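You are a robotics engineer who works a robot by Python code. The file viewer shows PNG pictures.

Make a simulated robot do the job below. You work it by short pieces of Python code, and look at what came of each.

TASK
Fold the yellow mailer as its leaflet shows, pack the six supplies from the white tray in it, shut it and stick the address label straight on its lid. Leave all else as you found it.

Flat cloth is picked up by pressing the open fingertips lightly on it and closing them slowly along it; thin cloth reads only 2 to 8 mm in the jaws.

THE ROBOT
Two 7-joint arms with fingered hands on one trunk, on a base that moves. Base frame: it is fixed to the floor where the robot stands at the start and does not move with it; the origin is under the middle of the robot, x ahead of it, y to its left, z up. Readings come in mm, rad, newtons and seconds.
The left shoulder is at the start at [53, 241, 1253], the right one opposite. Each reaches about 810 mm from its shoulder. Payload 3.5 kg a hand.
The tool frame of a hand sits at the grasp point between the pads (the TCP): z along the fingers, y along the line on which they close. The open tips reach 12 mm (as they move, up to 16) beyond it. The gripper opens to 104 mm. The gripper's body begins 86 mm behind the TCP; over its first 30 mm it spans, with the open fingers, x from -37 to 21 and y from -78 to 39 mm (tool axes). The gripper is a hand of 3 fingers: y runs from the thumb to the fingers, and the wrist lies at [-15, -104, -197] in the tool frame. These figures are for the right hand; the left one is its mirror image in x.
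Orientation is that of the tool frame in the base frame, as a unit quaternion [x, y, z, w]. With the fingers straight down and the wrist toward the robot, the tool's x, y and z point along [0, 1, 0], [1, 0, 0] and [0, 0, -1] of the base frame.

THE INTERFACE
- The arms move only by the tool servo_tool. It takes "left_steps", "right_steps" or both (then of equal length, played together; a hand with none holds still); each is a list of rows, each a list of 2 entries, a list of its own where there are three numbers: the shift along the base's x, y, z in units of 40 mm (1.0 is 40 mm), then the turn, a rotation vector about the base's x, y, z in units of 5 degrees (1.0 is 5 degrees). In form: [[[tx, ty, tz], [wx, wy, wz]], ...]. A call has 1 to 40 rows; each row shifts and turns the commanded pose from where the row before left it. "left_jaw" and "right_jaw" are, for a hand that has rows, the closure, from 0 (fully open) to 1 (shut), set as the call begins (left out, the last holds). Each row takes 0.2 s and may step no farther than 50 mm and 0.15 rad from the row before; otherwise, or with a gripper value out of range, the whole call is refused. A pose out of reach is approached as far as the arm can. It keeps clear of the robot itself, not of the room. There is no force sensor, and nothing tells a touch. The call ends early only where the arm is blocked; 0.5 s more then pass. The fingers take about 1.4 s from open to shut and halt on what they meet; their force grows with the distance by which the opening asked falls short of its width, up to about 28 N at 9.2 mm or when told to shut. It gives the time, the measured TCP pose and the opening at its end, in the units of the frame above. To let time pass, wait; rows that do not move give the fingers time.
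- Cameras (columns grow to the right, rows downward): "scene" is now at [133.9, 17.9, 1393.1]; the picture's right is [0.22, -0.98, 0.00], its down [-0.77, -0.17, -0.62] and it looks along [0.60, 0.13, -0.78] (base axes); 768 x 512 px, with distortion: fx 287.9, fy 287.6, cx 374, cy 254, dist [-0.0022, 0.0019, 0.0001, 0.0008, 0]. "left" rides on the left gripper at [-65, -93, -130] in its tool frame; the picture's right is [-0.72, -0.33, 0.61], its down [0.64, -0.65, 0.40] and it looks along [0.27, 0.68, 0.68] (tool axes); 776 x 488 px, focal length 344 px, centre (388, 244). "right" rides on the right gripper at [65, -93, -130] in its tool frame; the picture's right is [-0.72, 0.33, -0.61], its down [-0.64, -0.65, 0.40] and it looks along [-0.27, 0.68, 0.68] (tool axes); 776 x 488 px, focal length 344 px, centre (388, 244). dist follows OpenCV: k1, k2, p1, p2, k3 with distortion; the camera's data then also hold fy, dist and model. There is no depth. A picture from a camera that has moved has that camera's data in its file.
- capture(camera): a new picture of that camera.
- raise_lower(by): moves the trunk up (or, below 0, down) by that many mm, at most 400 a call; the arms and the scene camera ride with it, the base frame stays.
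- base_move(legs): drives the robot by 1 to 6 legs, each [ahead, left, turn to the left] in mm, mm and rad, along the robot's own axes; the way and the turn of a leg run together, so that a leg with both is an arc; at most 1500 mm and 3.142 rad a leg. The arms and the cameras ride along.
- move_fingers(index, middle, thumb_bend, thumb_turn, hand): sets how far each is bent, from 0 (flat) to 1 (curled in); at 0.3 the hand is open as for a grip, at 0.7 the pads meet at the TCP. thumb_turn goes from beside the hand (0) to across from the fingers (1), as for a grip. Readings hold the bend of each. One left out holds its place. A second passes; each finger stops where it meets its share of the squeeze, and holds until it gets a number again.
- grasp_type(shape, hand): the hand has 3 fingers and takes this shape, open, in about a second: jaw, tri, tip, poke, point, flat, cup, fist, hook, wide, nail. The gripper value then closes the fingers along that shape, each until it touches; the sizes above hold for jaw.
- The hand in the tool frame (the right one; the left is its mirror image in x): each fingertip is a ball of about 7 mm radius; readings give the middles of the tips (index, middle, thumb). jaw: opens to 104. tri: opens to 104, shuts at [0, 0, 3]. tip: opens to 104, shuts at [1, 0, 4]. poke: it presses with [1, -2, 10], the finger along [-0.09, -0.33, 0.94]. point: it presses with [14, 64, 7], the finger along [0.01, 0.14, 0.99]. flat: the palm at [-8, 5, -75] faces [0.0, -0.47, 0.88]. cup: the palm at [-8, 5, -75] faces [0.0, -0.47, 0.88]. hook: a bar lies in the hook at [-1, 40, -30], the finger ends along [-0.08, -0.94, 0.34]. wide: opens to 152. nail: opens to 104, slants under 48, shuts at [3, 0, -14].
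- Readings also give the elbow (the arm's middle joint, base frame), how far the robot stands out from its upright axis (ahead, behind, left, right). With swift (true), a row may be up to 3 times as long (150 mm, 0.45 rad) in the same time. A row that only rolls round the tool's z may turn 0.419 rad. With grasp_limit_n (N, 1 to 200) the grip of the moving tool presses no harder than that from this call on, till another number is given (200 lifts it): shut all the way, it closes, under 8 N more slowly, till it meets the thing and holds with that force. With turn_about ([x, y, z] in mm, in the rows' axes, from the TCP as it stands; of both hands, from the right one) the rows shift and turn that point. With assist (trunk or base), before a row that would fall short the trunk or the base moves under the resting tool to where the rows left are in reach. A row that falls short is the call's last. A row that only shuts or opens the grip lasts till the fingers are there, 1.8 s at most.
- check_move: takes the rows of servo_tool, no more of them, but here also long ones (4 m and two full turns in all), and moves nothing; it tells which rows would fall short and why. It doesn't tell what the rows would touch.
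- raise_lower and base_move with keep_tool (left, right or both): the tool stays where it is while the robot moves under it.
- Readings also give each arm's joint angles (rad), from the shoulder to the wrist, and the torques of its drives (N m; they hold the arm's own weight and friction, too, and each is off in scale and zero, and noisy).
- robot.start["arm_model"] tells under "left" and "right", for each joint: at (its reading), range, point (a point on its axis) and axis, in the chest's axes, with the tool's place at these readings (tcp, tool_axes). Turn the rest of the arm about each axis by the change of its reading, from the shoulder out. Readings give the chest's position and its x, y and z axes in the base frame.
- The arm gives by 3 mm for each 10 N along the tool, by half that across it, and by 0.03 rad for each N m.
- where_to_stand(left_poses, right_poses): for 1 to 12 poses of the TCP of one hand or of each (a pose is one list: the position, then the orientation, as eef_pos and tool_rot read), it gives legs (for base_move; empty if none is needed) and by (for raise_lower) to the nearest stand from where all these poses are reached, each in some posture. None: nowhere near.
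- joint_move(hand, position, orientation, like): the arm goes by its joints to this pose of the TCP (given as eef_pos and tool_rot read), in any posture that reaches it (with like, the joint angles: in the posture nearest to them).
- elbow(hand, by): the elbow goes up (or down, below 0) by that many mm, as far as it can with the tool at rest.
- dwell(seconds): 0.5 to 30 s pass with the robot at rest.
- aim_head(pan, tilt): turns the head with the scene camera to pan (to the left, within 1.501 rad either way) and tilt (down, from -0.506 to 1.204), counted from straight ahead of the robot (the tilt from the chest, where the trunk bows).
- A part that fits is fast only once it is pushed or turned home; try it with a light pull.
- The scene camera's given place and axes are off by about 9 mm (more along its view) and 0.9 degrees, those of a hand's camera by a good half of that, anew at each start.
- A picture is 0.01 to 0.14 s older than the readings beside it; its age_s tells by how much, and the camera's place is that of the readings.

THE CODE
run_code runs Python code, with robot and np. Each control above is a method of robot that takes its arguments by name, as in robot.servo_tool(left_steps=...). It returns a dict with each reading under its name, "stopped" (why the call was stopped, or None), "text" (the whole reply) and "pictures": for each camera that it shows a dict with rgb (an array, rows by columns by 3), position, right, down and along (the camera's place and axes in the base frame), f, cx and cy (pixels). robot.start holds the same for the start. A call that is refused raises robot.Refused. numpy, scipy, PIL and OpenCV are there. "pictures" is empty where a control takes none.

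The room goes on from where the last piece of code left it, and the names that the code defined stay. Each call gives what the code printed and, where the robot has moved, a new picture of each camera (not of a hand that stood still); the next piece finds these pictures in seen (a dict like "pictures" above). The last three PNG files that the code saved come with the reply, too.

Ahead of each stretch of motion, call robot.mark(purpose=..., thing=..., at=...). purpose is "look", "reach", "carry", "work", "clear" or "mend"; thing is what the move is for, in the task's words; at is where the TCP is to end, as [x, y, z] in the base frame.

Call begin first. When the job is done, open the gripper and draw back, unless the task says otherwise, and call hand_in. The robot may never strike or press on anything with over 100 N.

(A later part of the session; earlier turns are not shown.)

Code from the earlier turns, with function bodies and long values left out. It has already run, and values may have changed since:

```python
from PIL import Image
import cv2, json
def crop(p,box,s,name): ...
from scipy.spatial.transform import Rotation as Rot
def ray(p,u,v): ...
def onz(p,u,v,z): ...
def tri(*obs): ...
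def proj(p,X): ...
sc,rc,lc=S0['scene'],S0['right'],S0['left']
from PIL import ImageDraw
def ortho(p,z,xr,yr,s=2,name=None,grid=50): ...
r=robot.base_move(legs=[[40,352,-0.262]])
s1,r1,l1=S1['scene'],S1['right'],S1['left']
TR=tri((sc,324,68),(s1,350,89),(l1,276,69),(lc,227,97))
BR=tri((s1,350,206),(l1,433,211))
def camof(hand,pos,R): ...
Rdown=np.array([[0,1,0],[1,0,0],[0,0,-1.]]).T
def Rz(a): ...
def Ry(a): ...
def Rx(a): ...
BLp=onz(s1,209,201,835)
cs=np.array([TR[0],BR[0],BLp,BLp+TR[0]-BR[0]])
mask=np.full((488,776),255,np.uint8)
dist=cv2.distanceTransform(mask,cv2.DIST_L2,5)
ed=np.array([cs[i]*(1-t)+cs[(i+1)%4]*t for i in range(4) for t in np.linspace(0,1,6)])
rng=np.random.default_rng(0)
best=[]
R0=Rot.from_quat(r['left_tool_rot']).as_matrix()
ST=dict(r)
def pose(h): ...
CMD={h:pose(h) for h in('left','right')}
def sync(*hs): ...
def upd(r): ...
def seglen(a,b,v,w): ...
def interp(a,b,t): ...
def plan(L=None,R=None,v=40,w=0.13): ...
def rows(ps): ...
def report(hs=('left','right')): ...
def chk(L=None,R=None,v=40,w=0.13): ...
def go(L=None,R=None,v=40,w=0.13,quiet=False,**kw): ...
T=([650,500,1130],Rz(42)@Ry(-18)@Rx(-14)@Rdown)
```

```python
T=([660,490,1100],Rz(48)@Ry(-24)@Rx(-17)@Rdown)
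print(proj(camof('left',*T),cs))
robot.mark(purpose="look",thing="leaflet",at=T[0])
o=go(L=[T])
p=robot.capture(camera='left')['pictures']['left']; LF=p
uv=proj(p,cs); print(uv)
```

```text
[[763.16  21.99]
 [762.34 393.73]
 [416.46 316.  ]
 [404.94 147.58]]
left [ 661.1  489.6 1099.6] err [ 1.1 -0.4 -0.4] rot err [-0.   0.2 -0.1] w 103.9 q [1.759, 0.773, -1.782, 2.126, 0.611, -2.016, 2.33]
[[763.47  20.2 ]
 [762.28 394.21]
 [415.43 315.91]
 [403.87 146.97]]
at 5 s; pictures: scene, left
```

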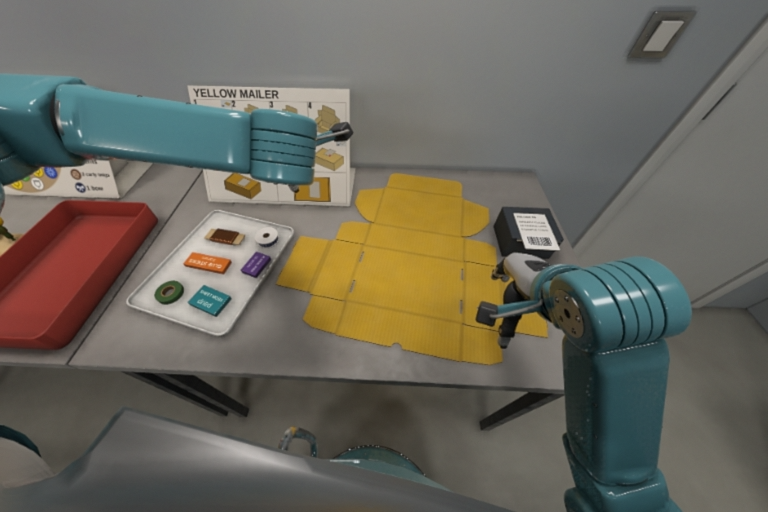

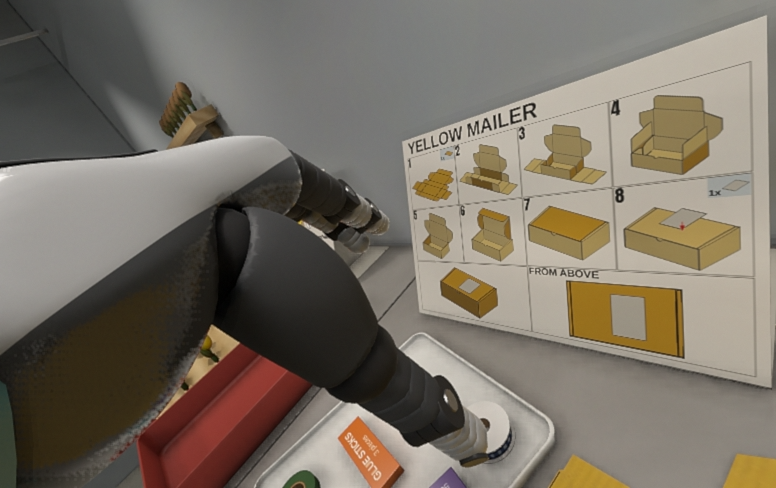

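```python
imgs=[robot.capture(camera='left')['pictures']['left']['rgb'].astype(float) for _ in range(4)]
avg=np.mean(imgs,0).astype(np.uint8)
src=np.float32([[402,142],[767,15],[772,387],[420,314]]); W,H=2000,1440
Hm=cv2.getPerspectiveTransform(src,np.float32([[0,0],[W,0],[W,H],[0,H]]))
out=cv2.warpPerspective(avg,Hm,(W,H),flags=cv2.INTER_LANCZOS4)
Image.fromarray(out).save('a.png')
Image.fromarray(out[150:1000,:1050]).resize((1575,1275)).save('b.png')
S2=dict(seen)
```

```text
at 5 s; pictures: a.png, b.png
```

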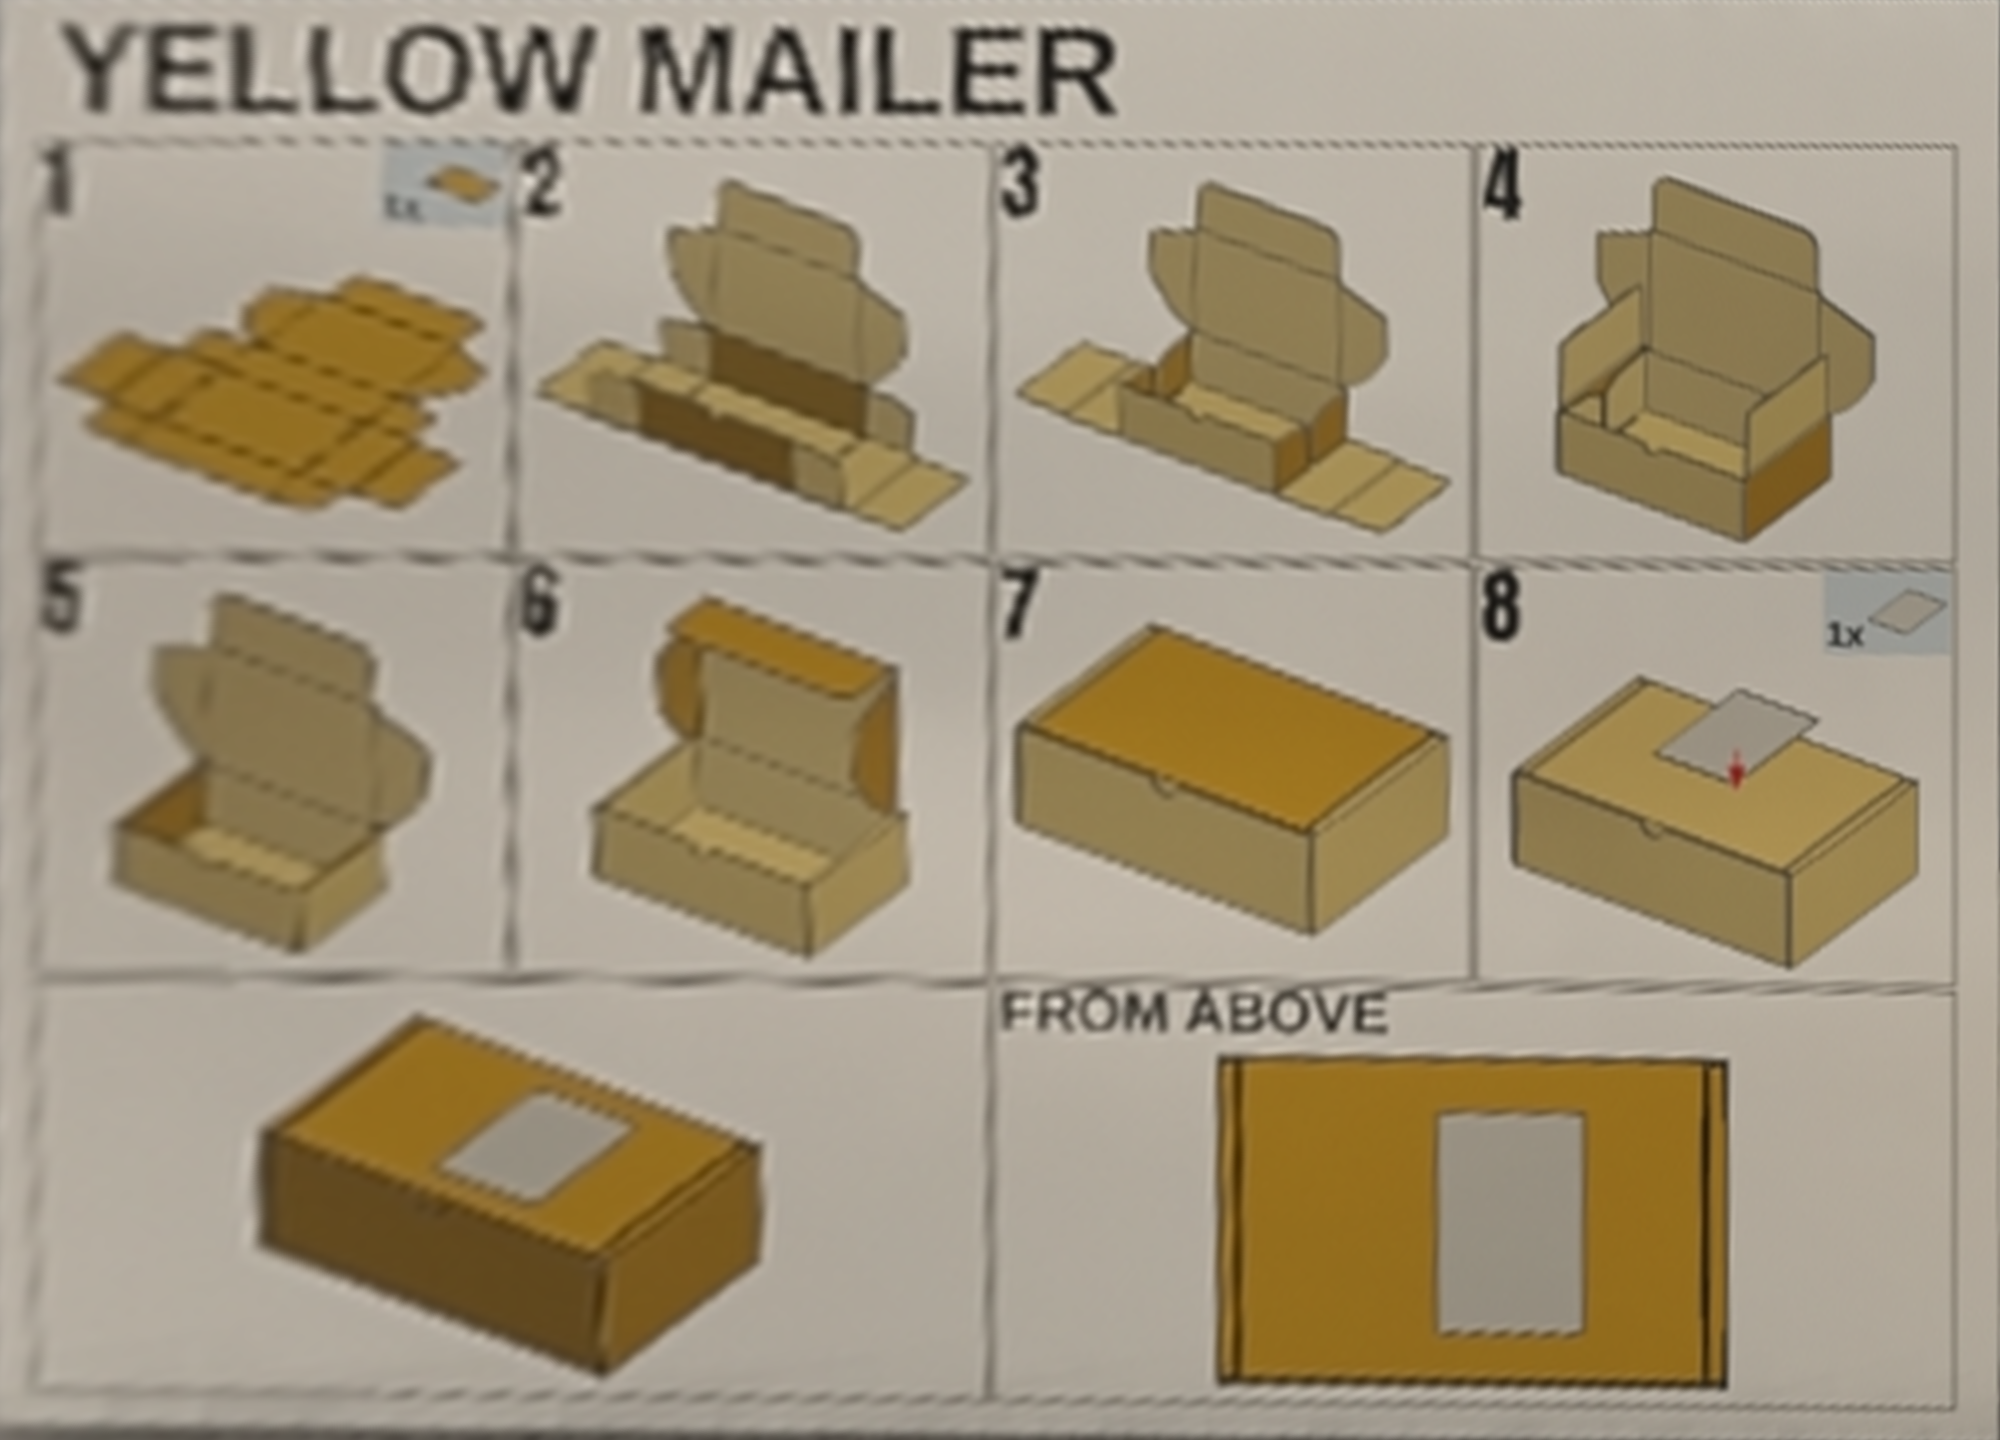

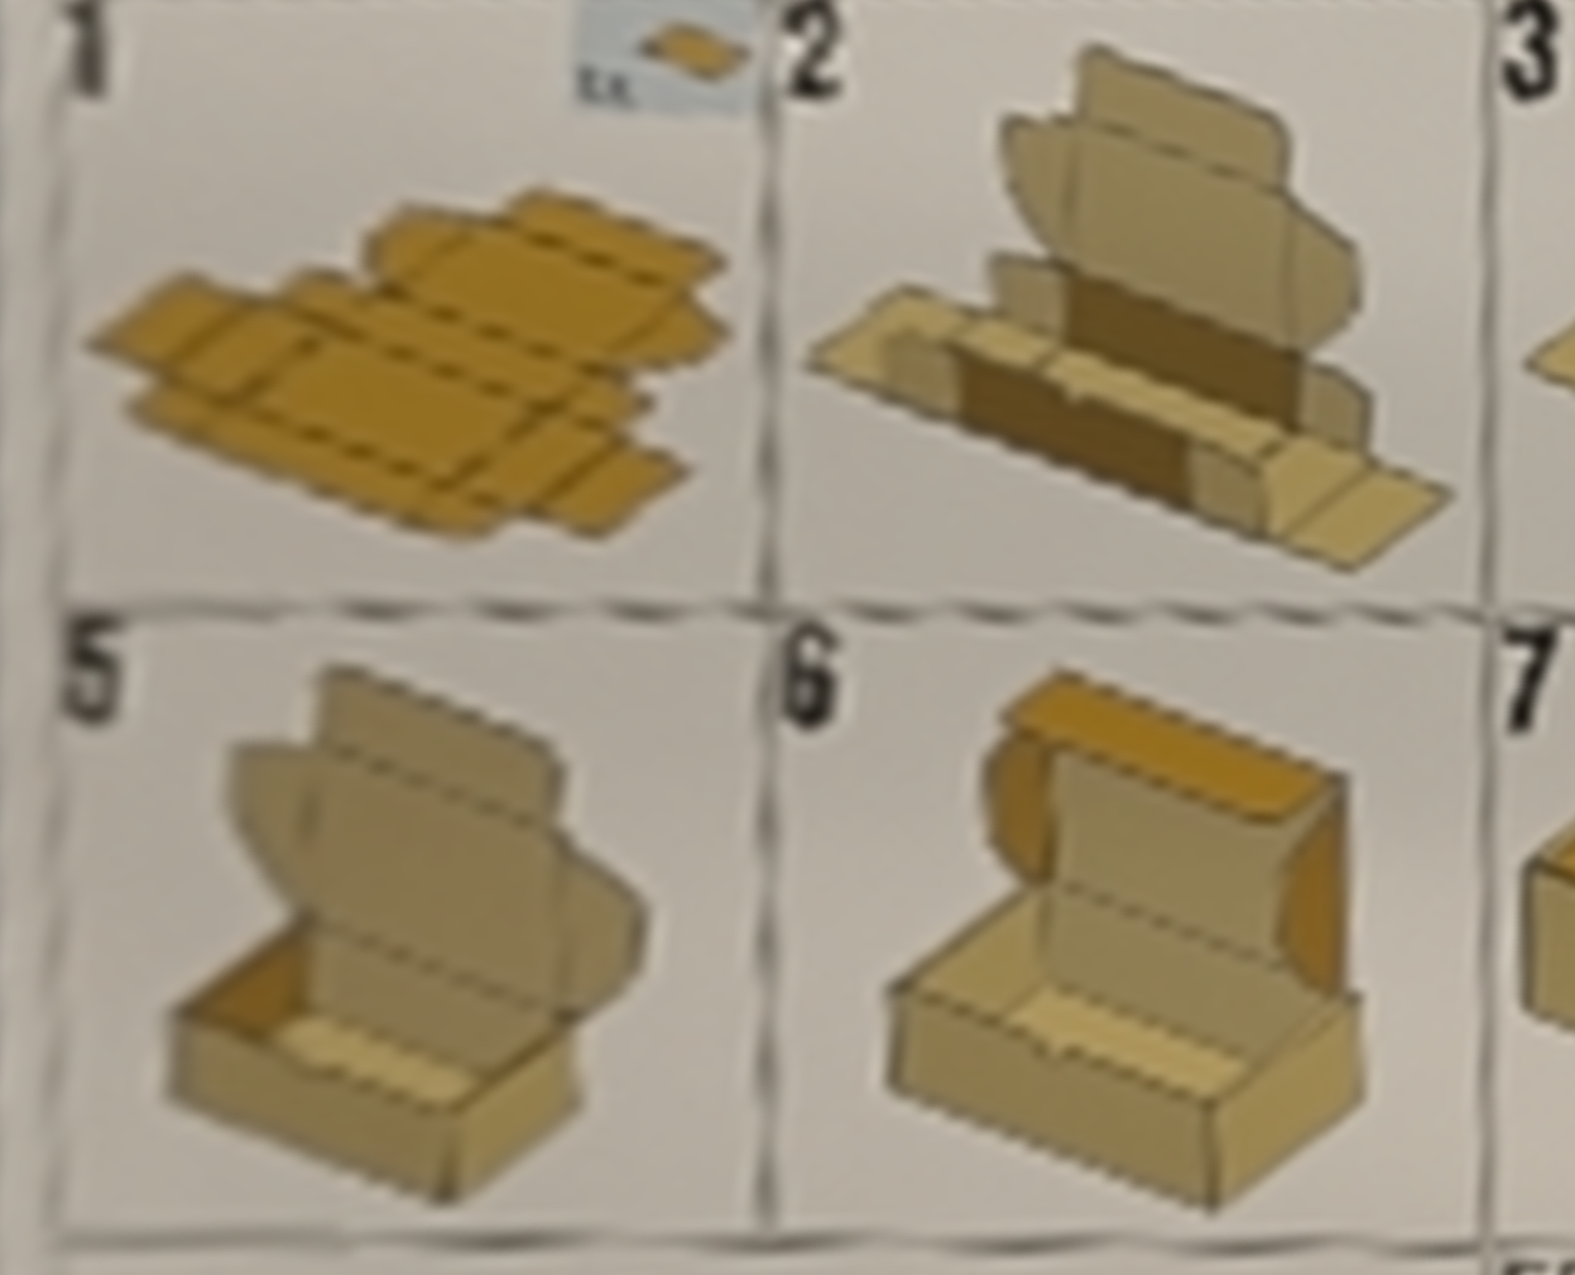

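```python
BX=dict(o=np.array([584.,221.,0]),a=-15.0)
def B2W(p): return BX['o']+np.array(p,float)@Rz(BX['a']).T
def W2B(p): return (np.array(p,float)-BX['o'])@Rz(BX['a'])
def orthoB(p,z,ur,vr,s=2,name=None,grid=50):
    us=np.arange(ur[1],ur[0],-1/s); vs=np.arange(vr[1],vr[0],-1/s)
    U,V=np.meshgrid(us,vs,indexing='ij')
    P=B2W(np.stack([U,V,np.full_like(U,z)],-1))
    uv=proj(p,P).astype(np.float32); uv[((P-p['position'])@p['along'])<10]=-10
    im=Image.fromarray(cv2.remap(p['rgb'],uv[...,0],uv[...,1],cv2.INTER_CUBIC)); d=ImageDraw.Draw(im)
    if grid:
        for x in range(int(np.ceil(ur[0]/grid))*grid,ur[1],grid):
            for y in range(int(np.ceil(vr[0]/grid))*grid,vr[1],grid):
                a=(vr[1]-y)*s; b=(ur[1]-x)*s
                d.line([a-4,b,a+4,b],fill=(255,0,0)); d.line([a,b-4,a,b+4],fill=(255,0,0))
            d.text((2,(ur[1]-x)*s),str(x),fill=(0,255,255))
        for y in range(int(np.ceil(vr[0]/grid))*grid,vr[1],grid): d.text(((vr[1]-y)*s,2),str(y),fill=(0,255,255))
    if name: im.save(name)
    return im
orthoB(r1,829,(-250,420),(-350,350),2,'a.png'); orthoB(l1,829,(-250,420),(-350,350),2,'b.png'); orthoB(s1,829,(-300,450),(-420,620),1.6,'c.png')
```

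```text
at 5 s; pictures: a.png, b.png, c.png
```

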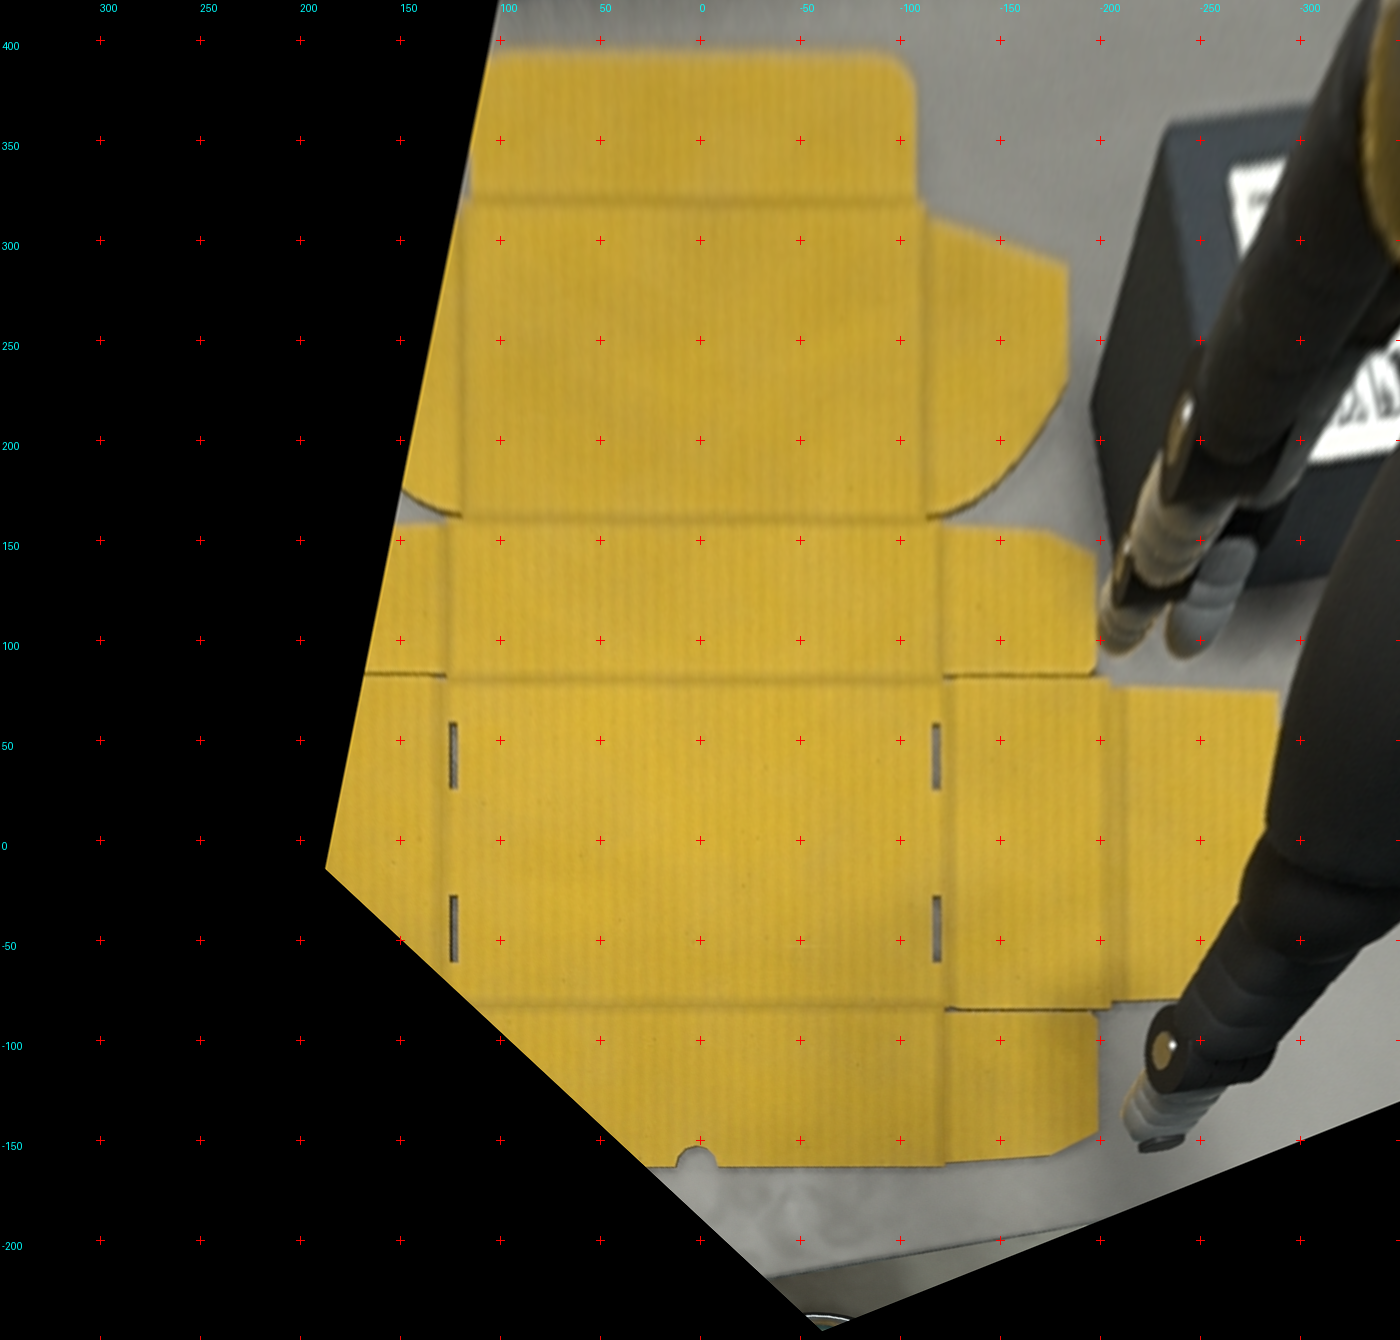

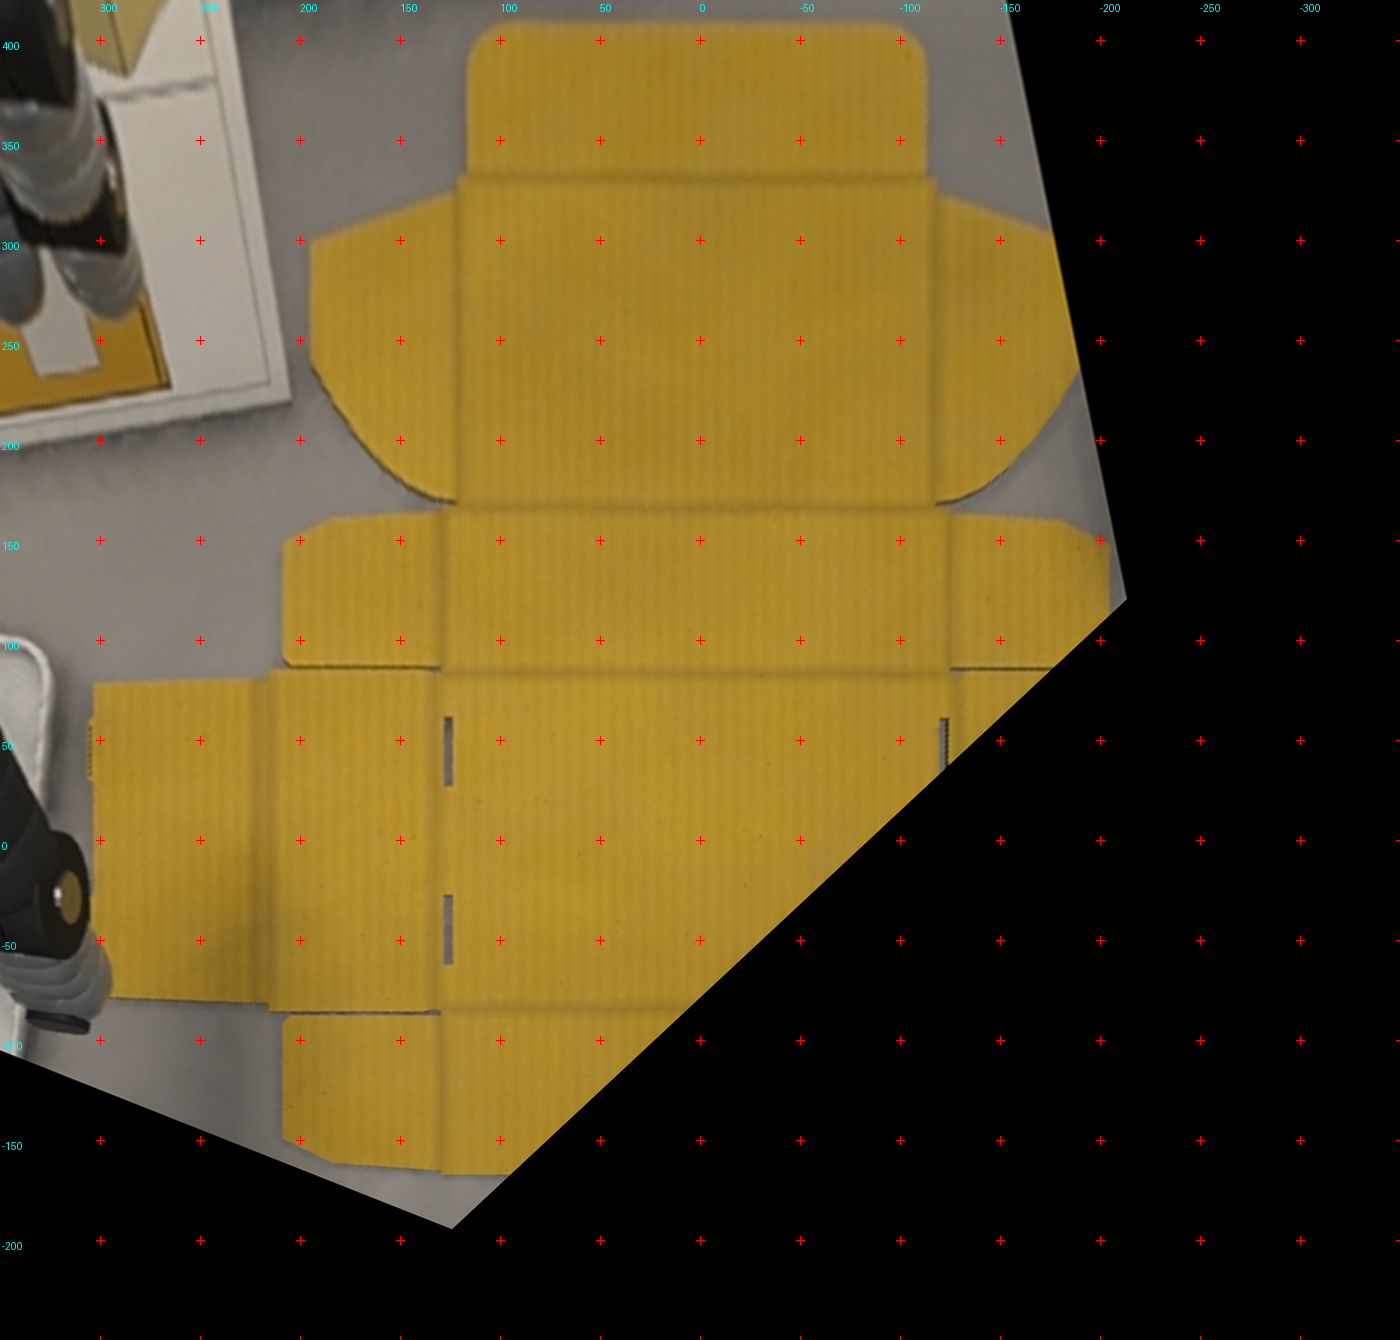

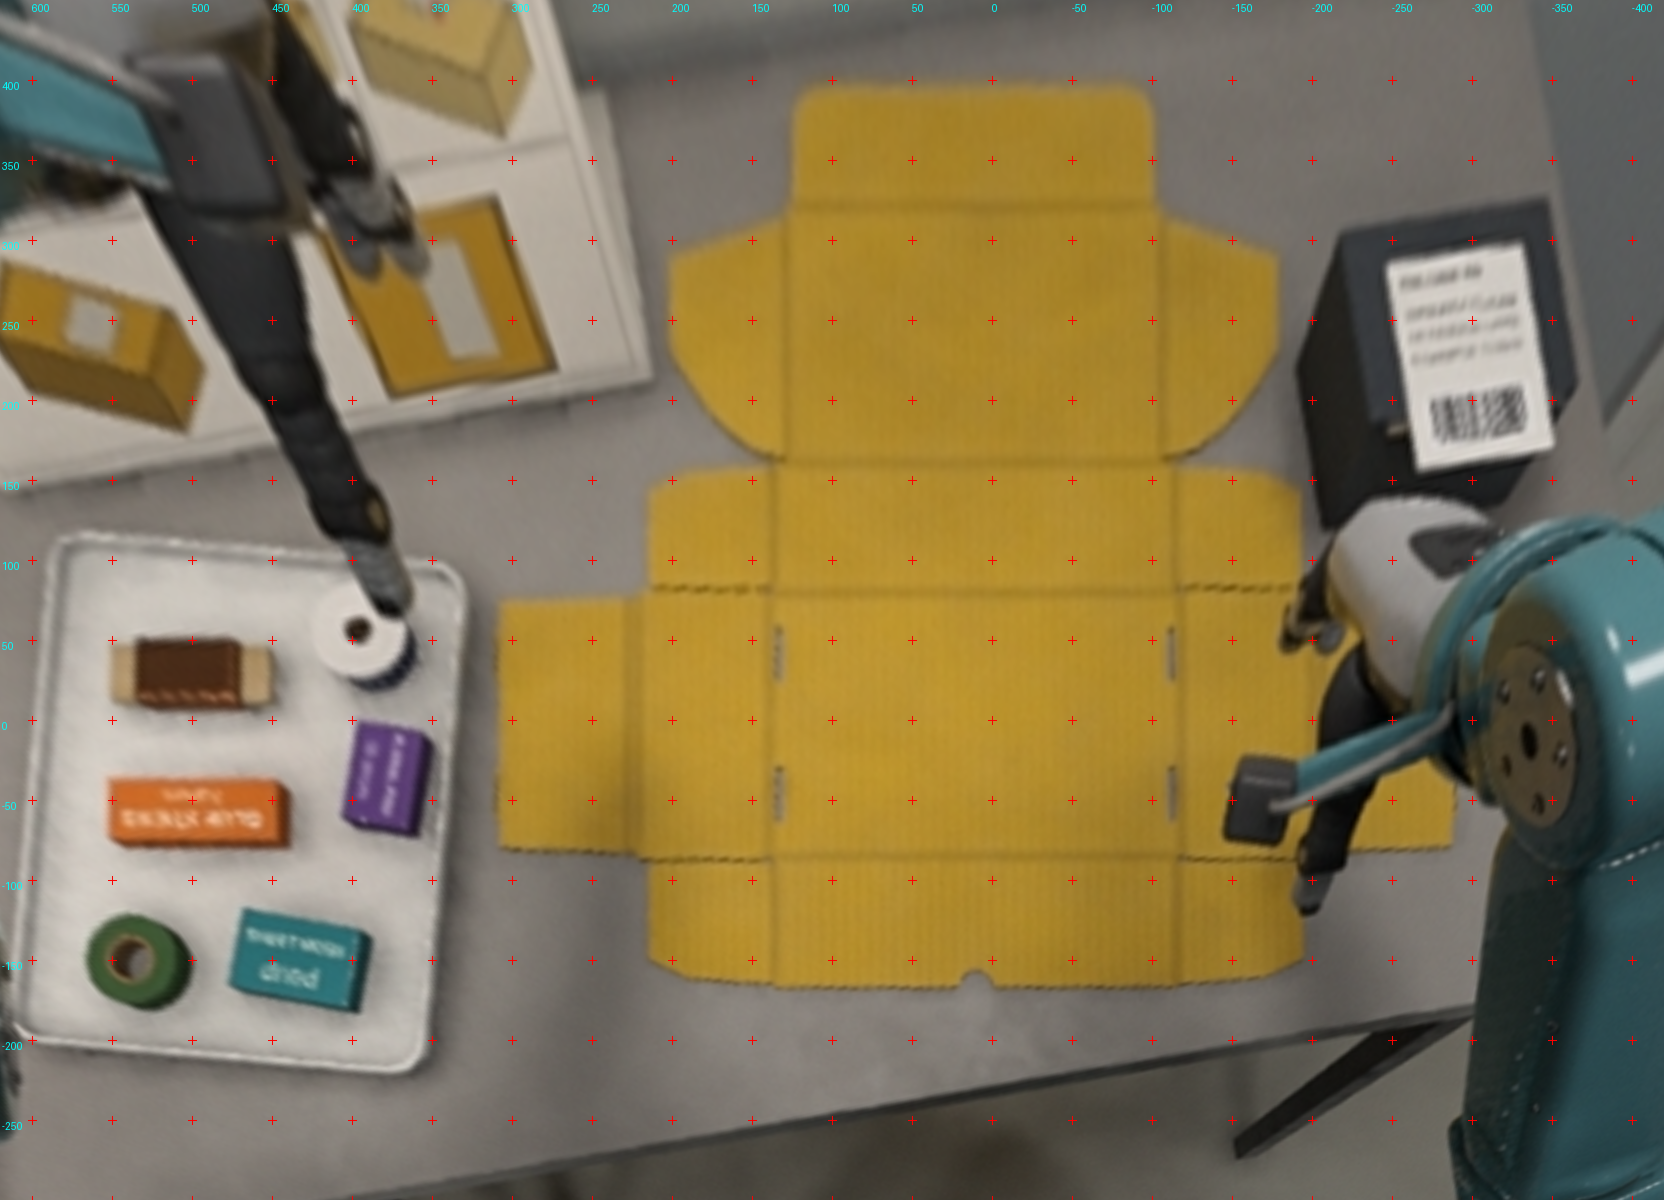

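```python
import time
from scipy.optimize import least_squares
from scipy import ndimage as ndi
def yel(p):
    a=p['rgb'].astype(float); return (a[...,0]+a[...,1])/2-a[...,2]
def edgepts(p):
    a=p['rgb'].astype(float); y=yel(p)/(a.sum(-1)/3+10)
    y=cv2.GaussianBlur(y,(0,0),0.7); thr=np.median(y[y>0.6])*0.5
    m=(y>thr); lab,n=ndi.label(m); k=np.argmax(np.bincount(lab.ravel())[1:])+1; m=(lab==k).astype(np.uint8)
    cn,_=cv2.findContours(m,cv2.RETR_LIST,cv2.CHAIN_APPROX_NONE); pts=np.vstack([c[:,0] for c in cn]).astype(float)
    gy,gx=np.gradient(y); out=[]
    for u,v in pts[::2]:
        i,j=int(v),int(u)
        if i<4 or j<4 or i>y.shape[0]-5 or j>y.shape[1]-5: continue
        g=np.array([gx[i,j],gy[i,j]]); n2=np.linalg.norm(g)
        if n2<0.05: continue
        q=np.array([u,v])-g/n2*(y[i,j]-thr)/n2; e=(np.array([u,v])-g/n2*3).round().astype(int)
        px=a[e[1],e[0]]
        if 85<px.mean()<175 and px.max()-px.min()<18: out.append(q)
    return np.array(out)
views=[('scene',sc),('scene',s1),('right',rc),('right',r1),('left',lc),('left',l1)]
EP=[edgepts(p) for _,p in views]; print([len(e) for e in EP])
names=['fu','ev','eu','sv','iv','iu','wv','tu','tv','slv']
x0=np.array([165,203,158,211,297,77,190,402,112,123.])
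def segs(g):
    fu,ev,eu,sv,iv,iu,wv,tu,tv,slv=g; S=[]
    for s in(1,-1):
        S+=[((-fu,s*15),(-fu,s*120)),((-143,s*ev),(-92,s*ev)),((92,s*ev),(143,s*ev)),((-20,s*iv),(20,s*iv)),((62,s*iv),(73,s*iv)),((-62,s*iv),(-73,s*iv)),((240,s*wv),(288,s*wv)),((332,s*tv),(380,s*tv)),((tu,0),(tu,s*92)),
            ((iu+2,s*225),(iu,s*290)),((-iu-2,s*225),(-iu,s*290))]
    return np.array(S,float)
def corr(p,c):
    A=np.array([p['right'],p['down'],p['along']]).T; A2=A@Rot.from_rotvec(np.radians(c[3:])).as_matrix()
    q=dict(p); q['position']=p['position']+A@c[:3]; q['right'],q['down'],q['along']=A2.T; return q
def rays(p,uv):
    uv=np.array(uv,float)
    if 'dist' in p:
        K=np.array([[p['f'],0,p['cx']],[0,p['fy'],p['cy']],[0,0,1.]]); xy=cv2.undistortPoints(uv[:,None],K,np.array(p['dist']))[:,0]
    else: xy=(uv-[p['cx'],p['cy']])/p['f']
    return p['along']+xy[:,:1]*p['right']+xy[:,1:]*p['down']
ci={'scene':0,'right':1,'left':2}
def toB(x,k):
    nm,p=views[k]; q=corr(p,x[4+6*ci[nm]:10+6*ci[nm]]); d=rays(q,EP[k]+0.0); t=(x[3]-q['position'][2])/d[:,2]
    P=q['position']+d*t[:,None]; return ((P-[x[0],x[1],0])@Rz(x[2]))[:,:2],t/p['f']
def assoc(x,th):
    S=segs(x[22:]); A=[]
    for k in range(len(views)):
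        P,_=toB(x,k); d=S[:,1]-S[:,0]; Ln=np.linalg.norm(d,axis=1); e=d/Ln[:,None]
        rel=P[:,None]-S[None,:,0]; al=(rel*e).sum(-1); pe=np.abs(rel[...,0]*e[:,1]-rel[...,1]*e[:,0]); pe[(al<0)|(al>Ln)]=1e9
        j=pe.argmin(1); ok=pe.min(1)<th; A.append((np.where(ok)[0],j[ok]))
    return A
def res(x,A):
    S=segs(x[22:]); d=S[:,1]-S[:,0]; e=d/np.linalg.norm(d,axis=1)[:,None]; R_=[]
    for k,(i,j) in enumerate(A):
        P,sc_=toB(x,k); rel=P[i]-S[j,0]; R_.append((rel[:,0]*e[j,1]-rel[:,1]*e[j,0])/sc_[i]/1.5)
    sig=np.r_[[5,5,7,.5,.5,.5],[3,3,4,.3,.3,.3],[3,3,4,.3,.3,.3]]
    return np.r_[np.concatenate(R_),x[4:22]/sig,(x[22:]-x0)/10]
x=np.r_[584,223,-15,829,np.zeros(18),x0]
for th in(13,8,5,4):
    A=assoc(x,th); s=least_squares(res,x,args=(A,),loss='soft_l1'); x=s.x; print(th,[len(a[0]) for a in A],np.std(s.fun))
print(x[:4],x[4:22].reshape(3,6),dict(zip(names,x[22:].round(1))),sep='\n'); print(np.sqrt(np.diag(np.linalg.inv(s.jac.T@s.jac)))[:4])
```

```text
[280, 296, 302, 425, 492, 496]
13 [148, 154, 157, 190, 234, 189] 0.35525452016990056
8 [145, 151, 153, 187, 236, 188] 0.3524841737934942
5 [145, 151, 153, 186, 236, 188] 0.352645064117288
4 [145, 151, 153, 186, 236, 188] 0.3526451697626014
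[587.67 222.92 -15.06 822.33]
[[ 4.29  2.02 -4.42  0.11  0.26  0.04]
 [-1.09  1.37 -4.75 -0.19  0.52 -0.25]
 [-1.17 -2.73  5.09 -0.35  0.22  0.13]]
{'fu': np.float64(168.4), 'ev': np.float64(208.2), 'eu': np.float64(158.0), 'sv': np.float64(211.0), 'iv': np.float64(302.2), 'iu': np.float64(79.4), 'wv': np.float64(193.6), 'tu': np.float64(407.8), 'tv': np.float64(115.3), 'slv': np.float64(123.0)}
[2.54 1.98 0.12 3.04]
at 5 s; pictures: none, as the robot has not moved
```

```python
XC=x.copy(); CC={k:x[4+6*i:10+6*i].copy() for k,i in ci.items()}
def tipsW(h,st=None):
    st=st or ST; return np.array(st[h+'_eef_pos'])+np.array(st[h+'_fingertips'])@Rot.from_quat(st[h+'_tool_rot']).as_matrix().T
def zoom(p,c,half,s,balls=(),lines=(),name=None,balls2=()):
    if np.isscalar(half): half=(half,half)
    x0_,y0_=int(c[0]-half[0]),int(c[1]-half[1])
    im=Image.fromarray(p['rgb']).crop((x0_,y0_,x0_+2*half[0],y0_+2*half[1])).resize((int(2*half[0]*s),int(2*half[1]*s)),Image.LANCZOS); d=ImageDraw.Draw(im)
    f=lambda X:(proj(p,X)-[x0_-0.5,y0_-0.5])*s
    for bl,col in((balls,(255,0,0)),(balls2,(0,255,0))):
      for b in bl:
        n=b-p['position']; n/=np.linalg.norm(n); e1=np.cross(n,[0,0,1.]); e1/=np.linalg.norm(e1); e2=np.cross(n,e1)
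        d.line([tuple(f(b+7*(np.cos(t)*e1+np.sin(t)*e2))) for t in np.linspace(0,6.3,40)],fill=col)
    for l in lines: d.line([tuple(f(np.array(q))) for q in l],fill=(0,255,255))
    if name: im.save(name)
    return im
def hcat(ims,name):
    o=Image.new('RGB',(sum(i.width for i in ims),max(i.height for i in ims))); x_=0
    for i in ims: o.paste(i,(x_,0)); x_+=i.width
    o.save(name)
ims=[];ims2=[]
for h,p in(('left',lc),('right',rc)):
    t=tipsW(h,robot.start); q=corr(p,CC[h])
    ims.append(zoom(p,proj(p,t[2]),50,8,t)); ims2.append(zoom(q,proj(p,t[2]),50,8,t))
    ims.append(zoom(p,proj(p,t[:2].mean(0)),40,10,t)); ims2.append(zoom(q,proj(p,t[:2].mean(0)),40,10,t))
hcat(ims[:2],'a.png'); hcat(ims[2:],'b.png'); hcat([i.resize((500,500)) for i in ims2],'c.png')
```

```text
at 5 s; pictures: a.png, b.png, c.png
```

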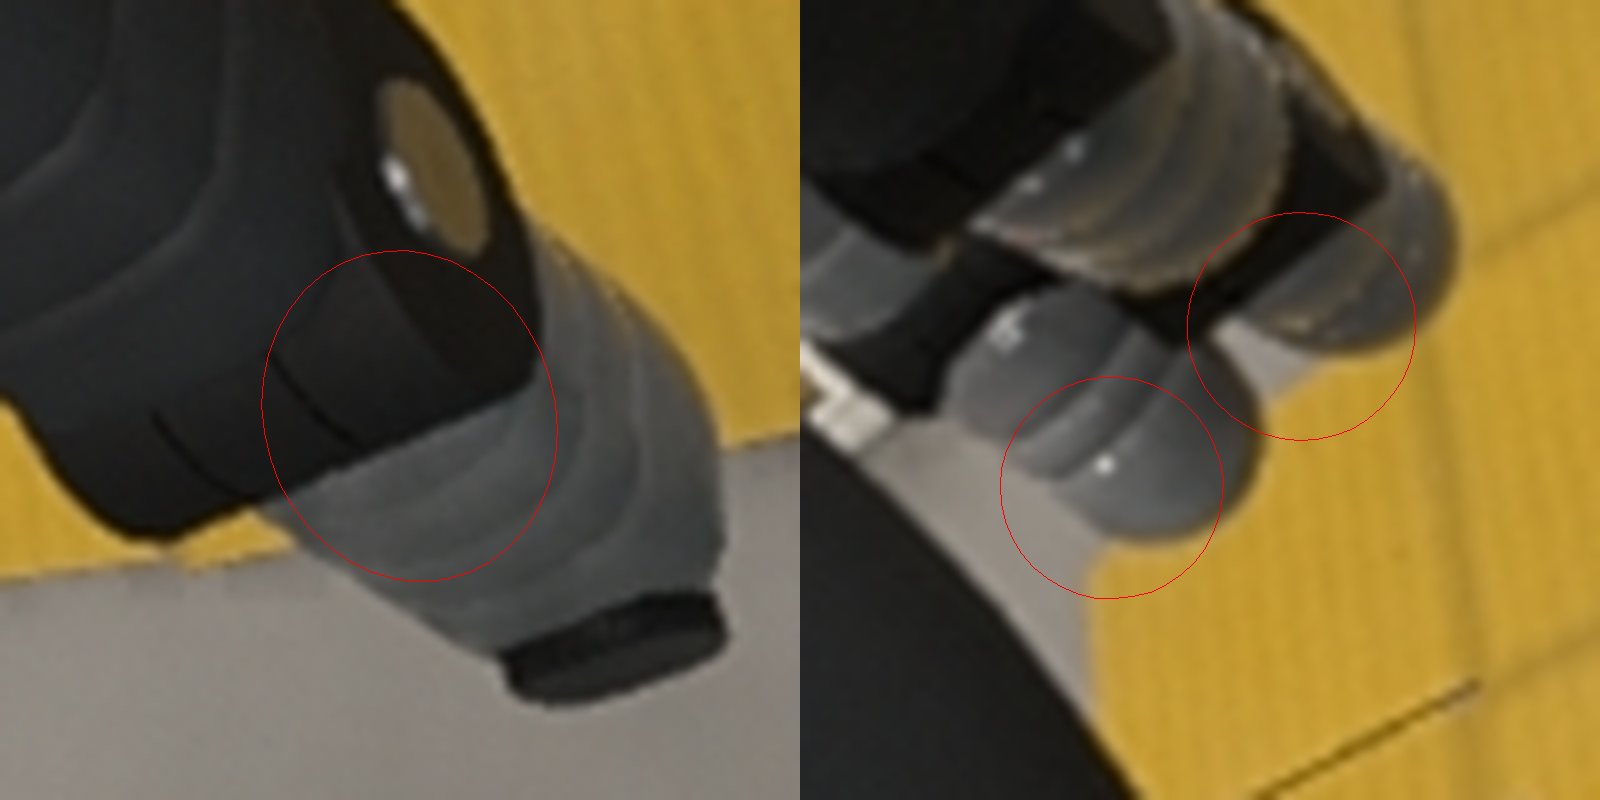

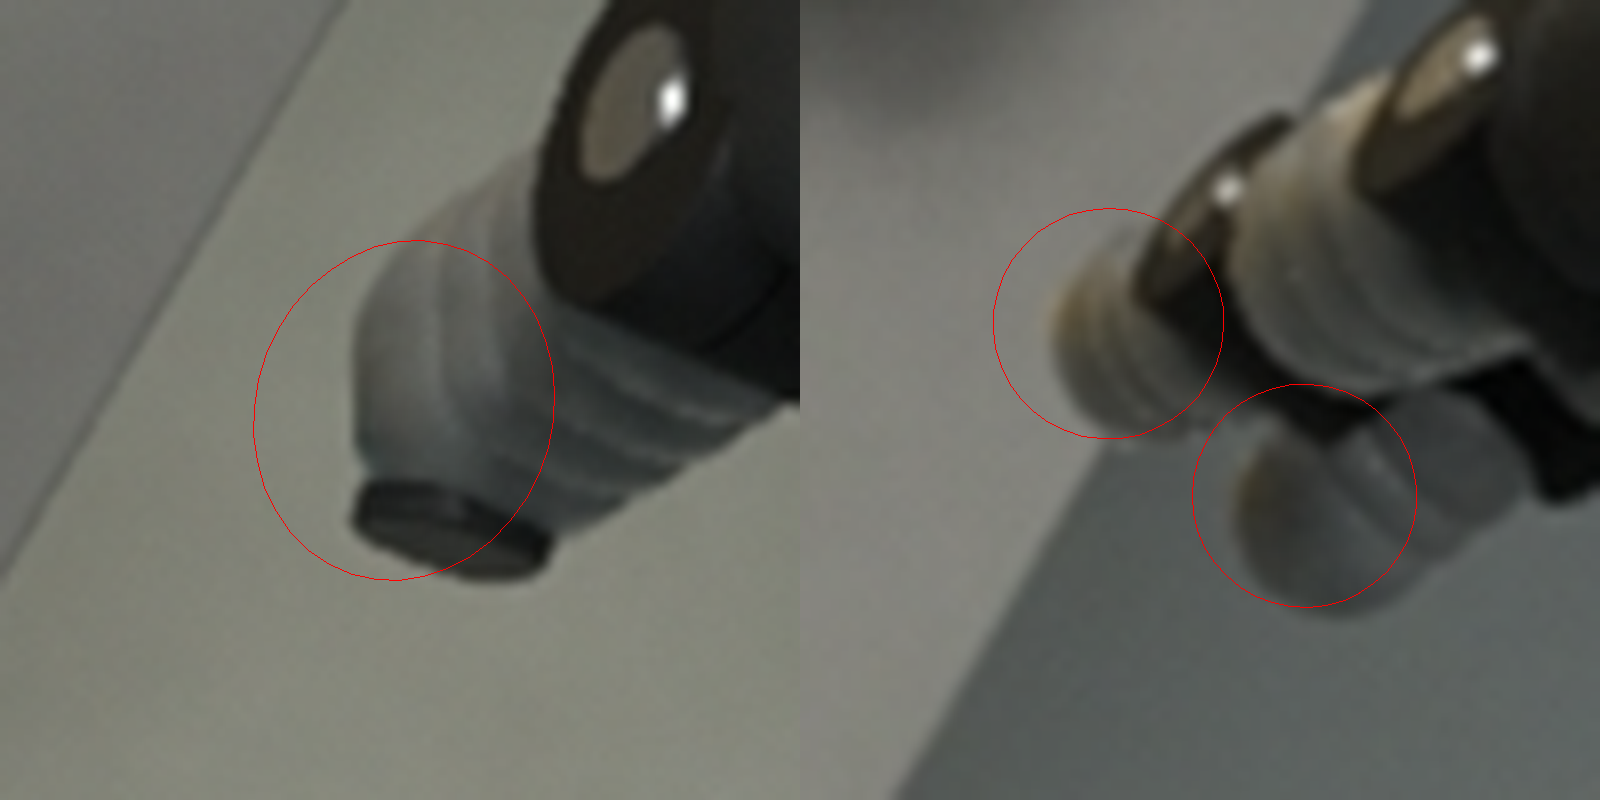

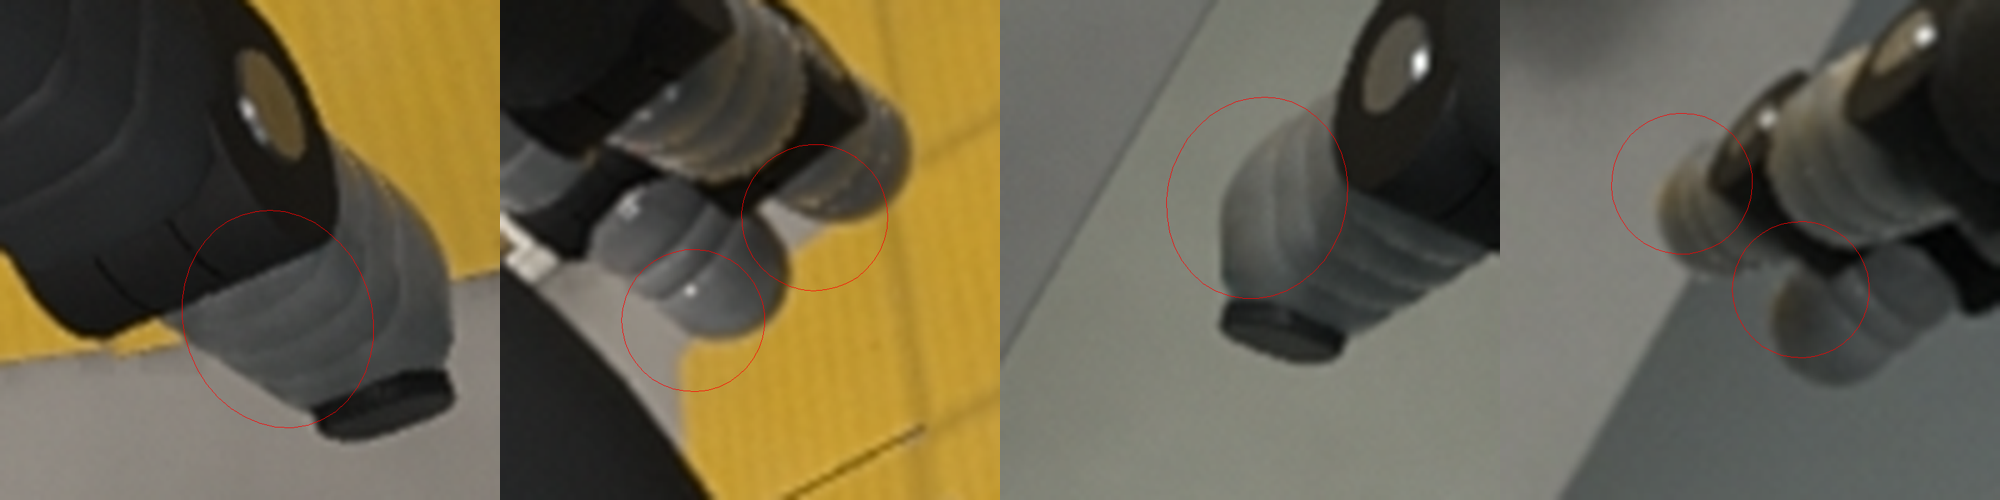

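```python
TO=[]
for h,p,offs in(('left',lc,[(49/10,-81/10),(46/10,-49/10),(165/8,70/8)]),('right',rc,[(50/10,17/10),(36/10,17/10),(91/8,-25/8)])):
    t=tipsW(h,robot.start)
    for i in range(3): TO.append((h,p,t[i],proj(p,t[i])+offs[i]))
def res2(x,A):
    return np.r_[res(x,A),np.concatenate([(proj(corr(p,x[4+6*ci[h]:10+6*ci[h]]),X)-uv)/1.5 for h,p,X,uv in TO])]
s=least_squares(res2,x,args=(A,),loss='soft_l1'); x=s.x
print(x[:4],x[4:22].reshape(3,6),dict(zip(names,x[22:].round(1))),s.fun[-12:],sep='\n'); print(np.sqrt(np.diag(np.linalg.inv(s.jac.T@s.jac)))[:4])
XC=x.copy(); CC={k:x[4+6*i:10+6*i].copy() for k,i in ci.items()}
BX=dict(o=np.array([x[0],x[1],0]),a=x[2]); ZB=x[3]
orthoB(corr(r1,CC['right']),ZB,(-200,200),(-230,160),4,'a.png',grid=20); orthoB(corr(l1,CC['left']),ZB,(-200,430),(-150,350),2.5,'b.png',grid=20)
```

```text
[589.68 227.49 -15.37 821.43]
[[-1.32  1.2  -1.85  0.14  0.38  0.29]
 [-5.27 -2.31 -5.31 -0.34  0.54 -0.01]
 [-5.32  1.19  9.06 -0.09  0.39  0.25]]
{'fu': np.float64(168.2), 'ev': np.float64(208.1), 'eu': np.float64(158.0), 'sv': np.float64(211.0), 'iv': np.float64(302.1), 'iu': np.float64(79.3), 'wv': np.float64(193.5), 'tu': np.float64(407.7), 'tv': np.float64(115.2), 'slv': np.float64(123.0)}
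[ 0.72  3.31  0.25  1.76 -2.04  0.14 -0.15  0.18  0.27 -0.19  0.76 -0.63]
[0.49 0.54 0.05 0.78]
at 5 s; pictures: a.png, b.png
```

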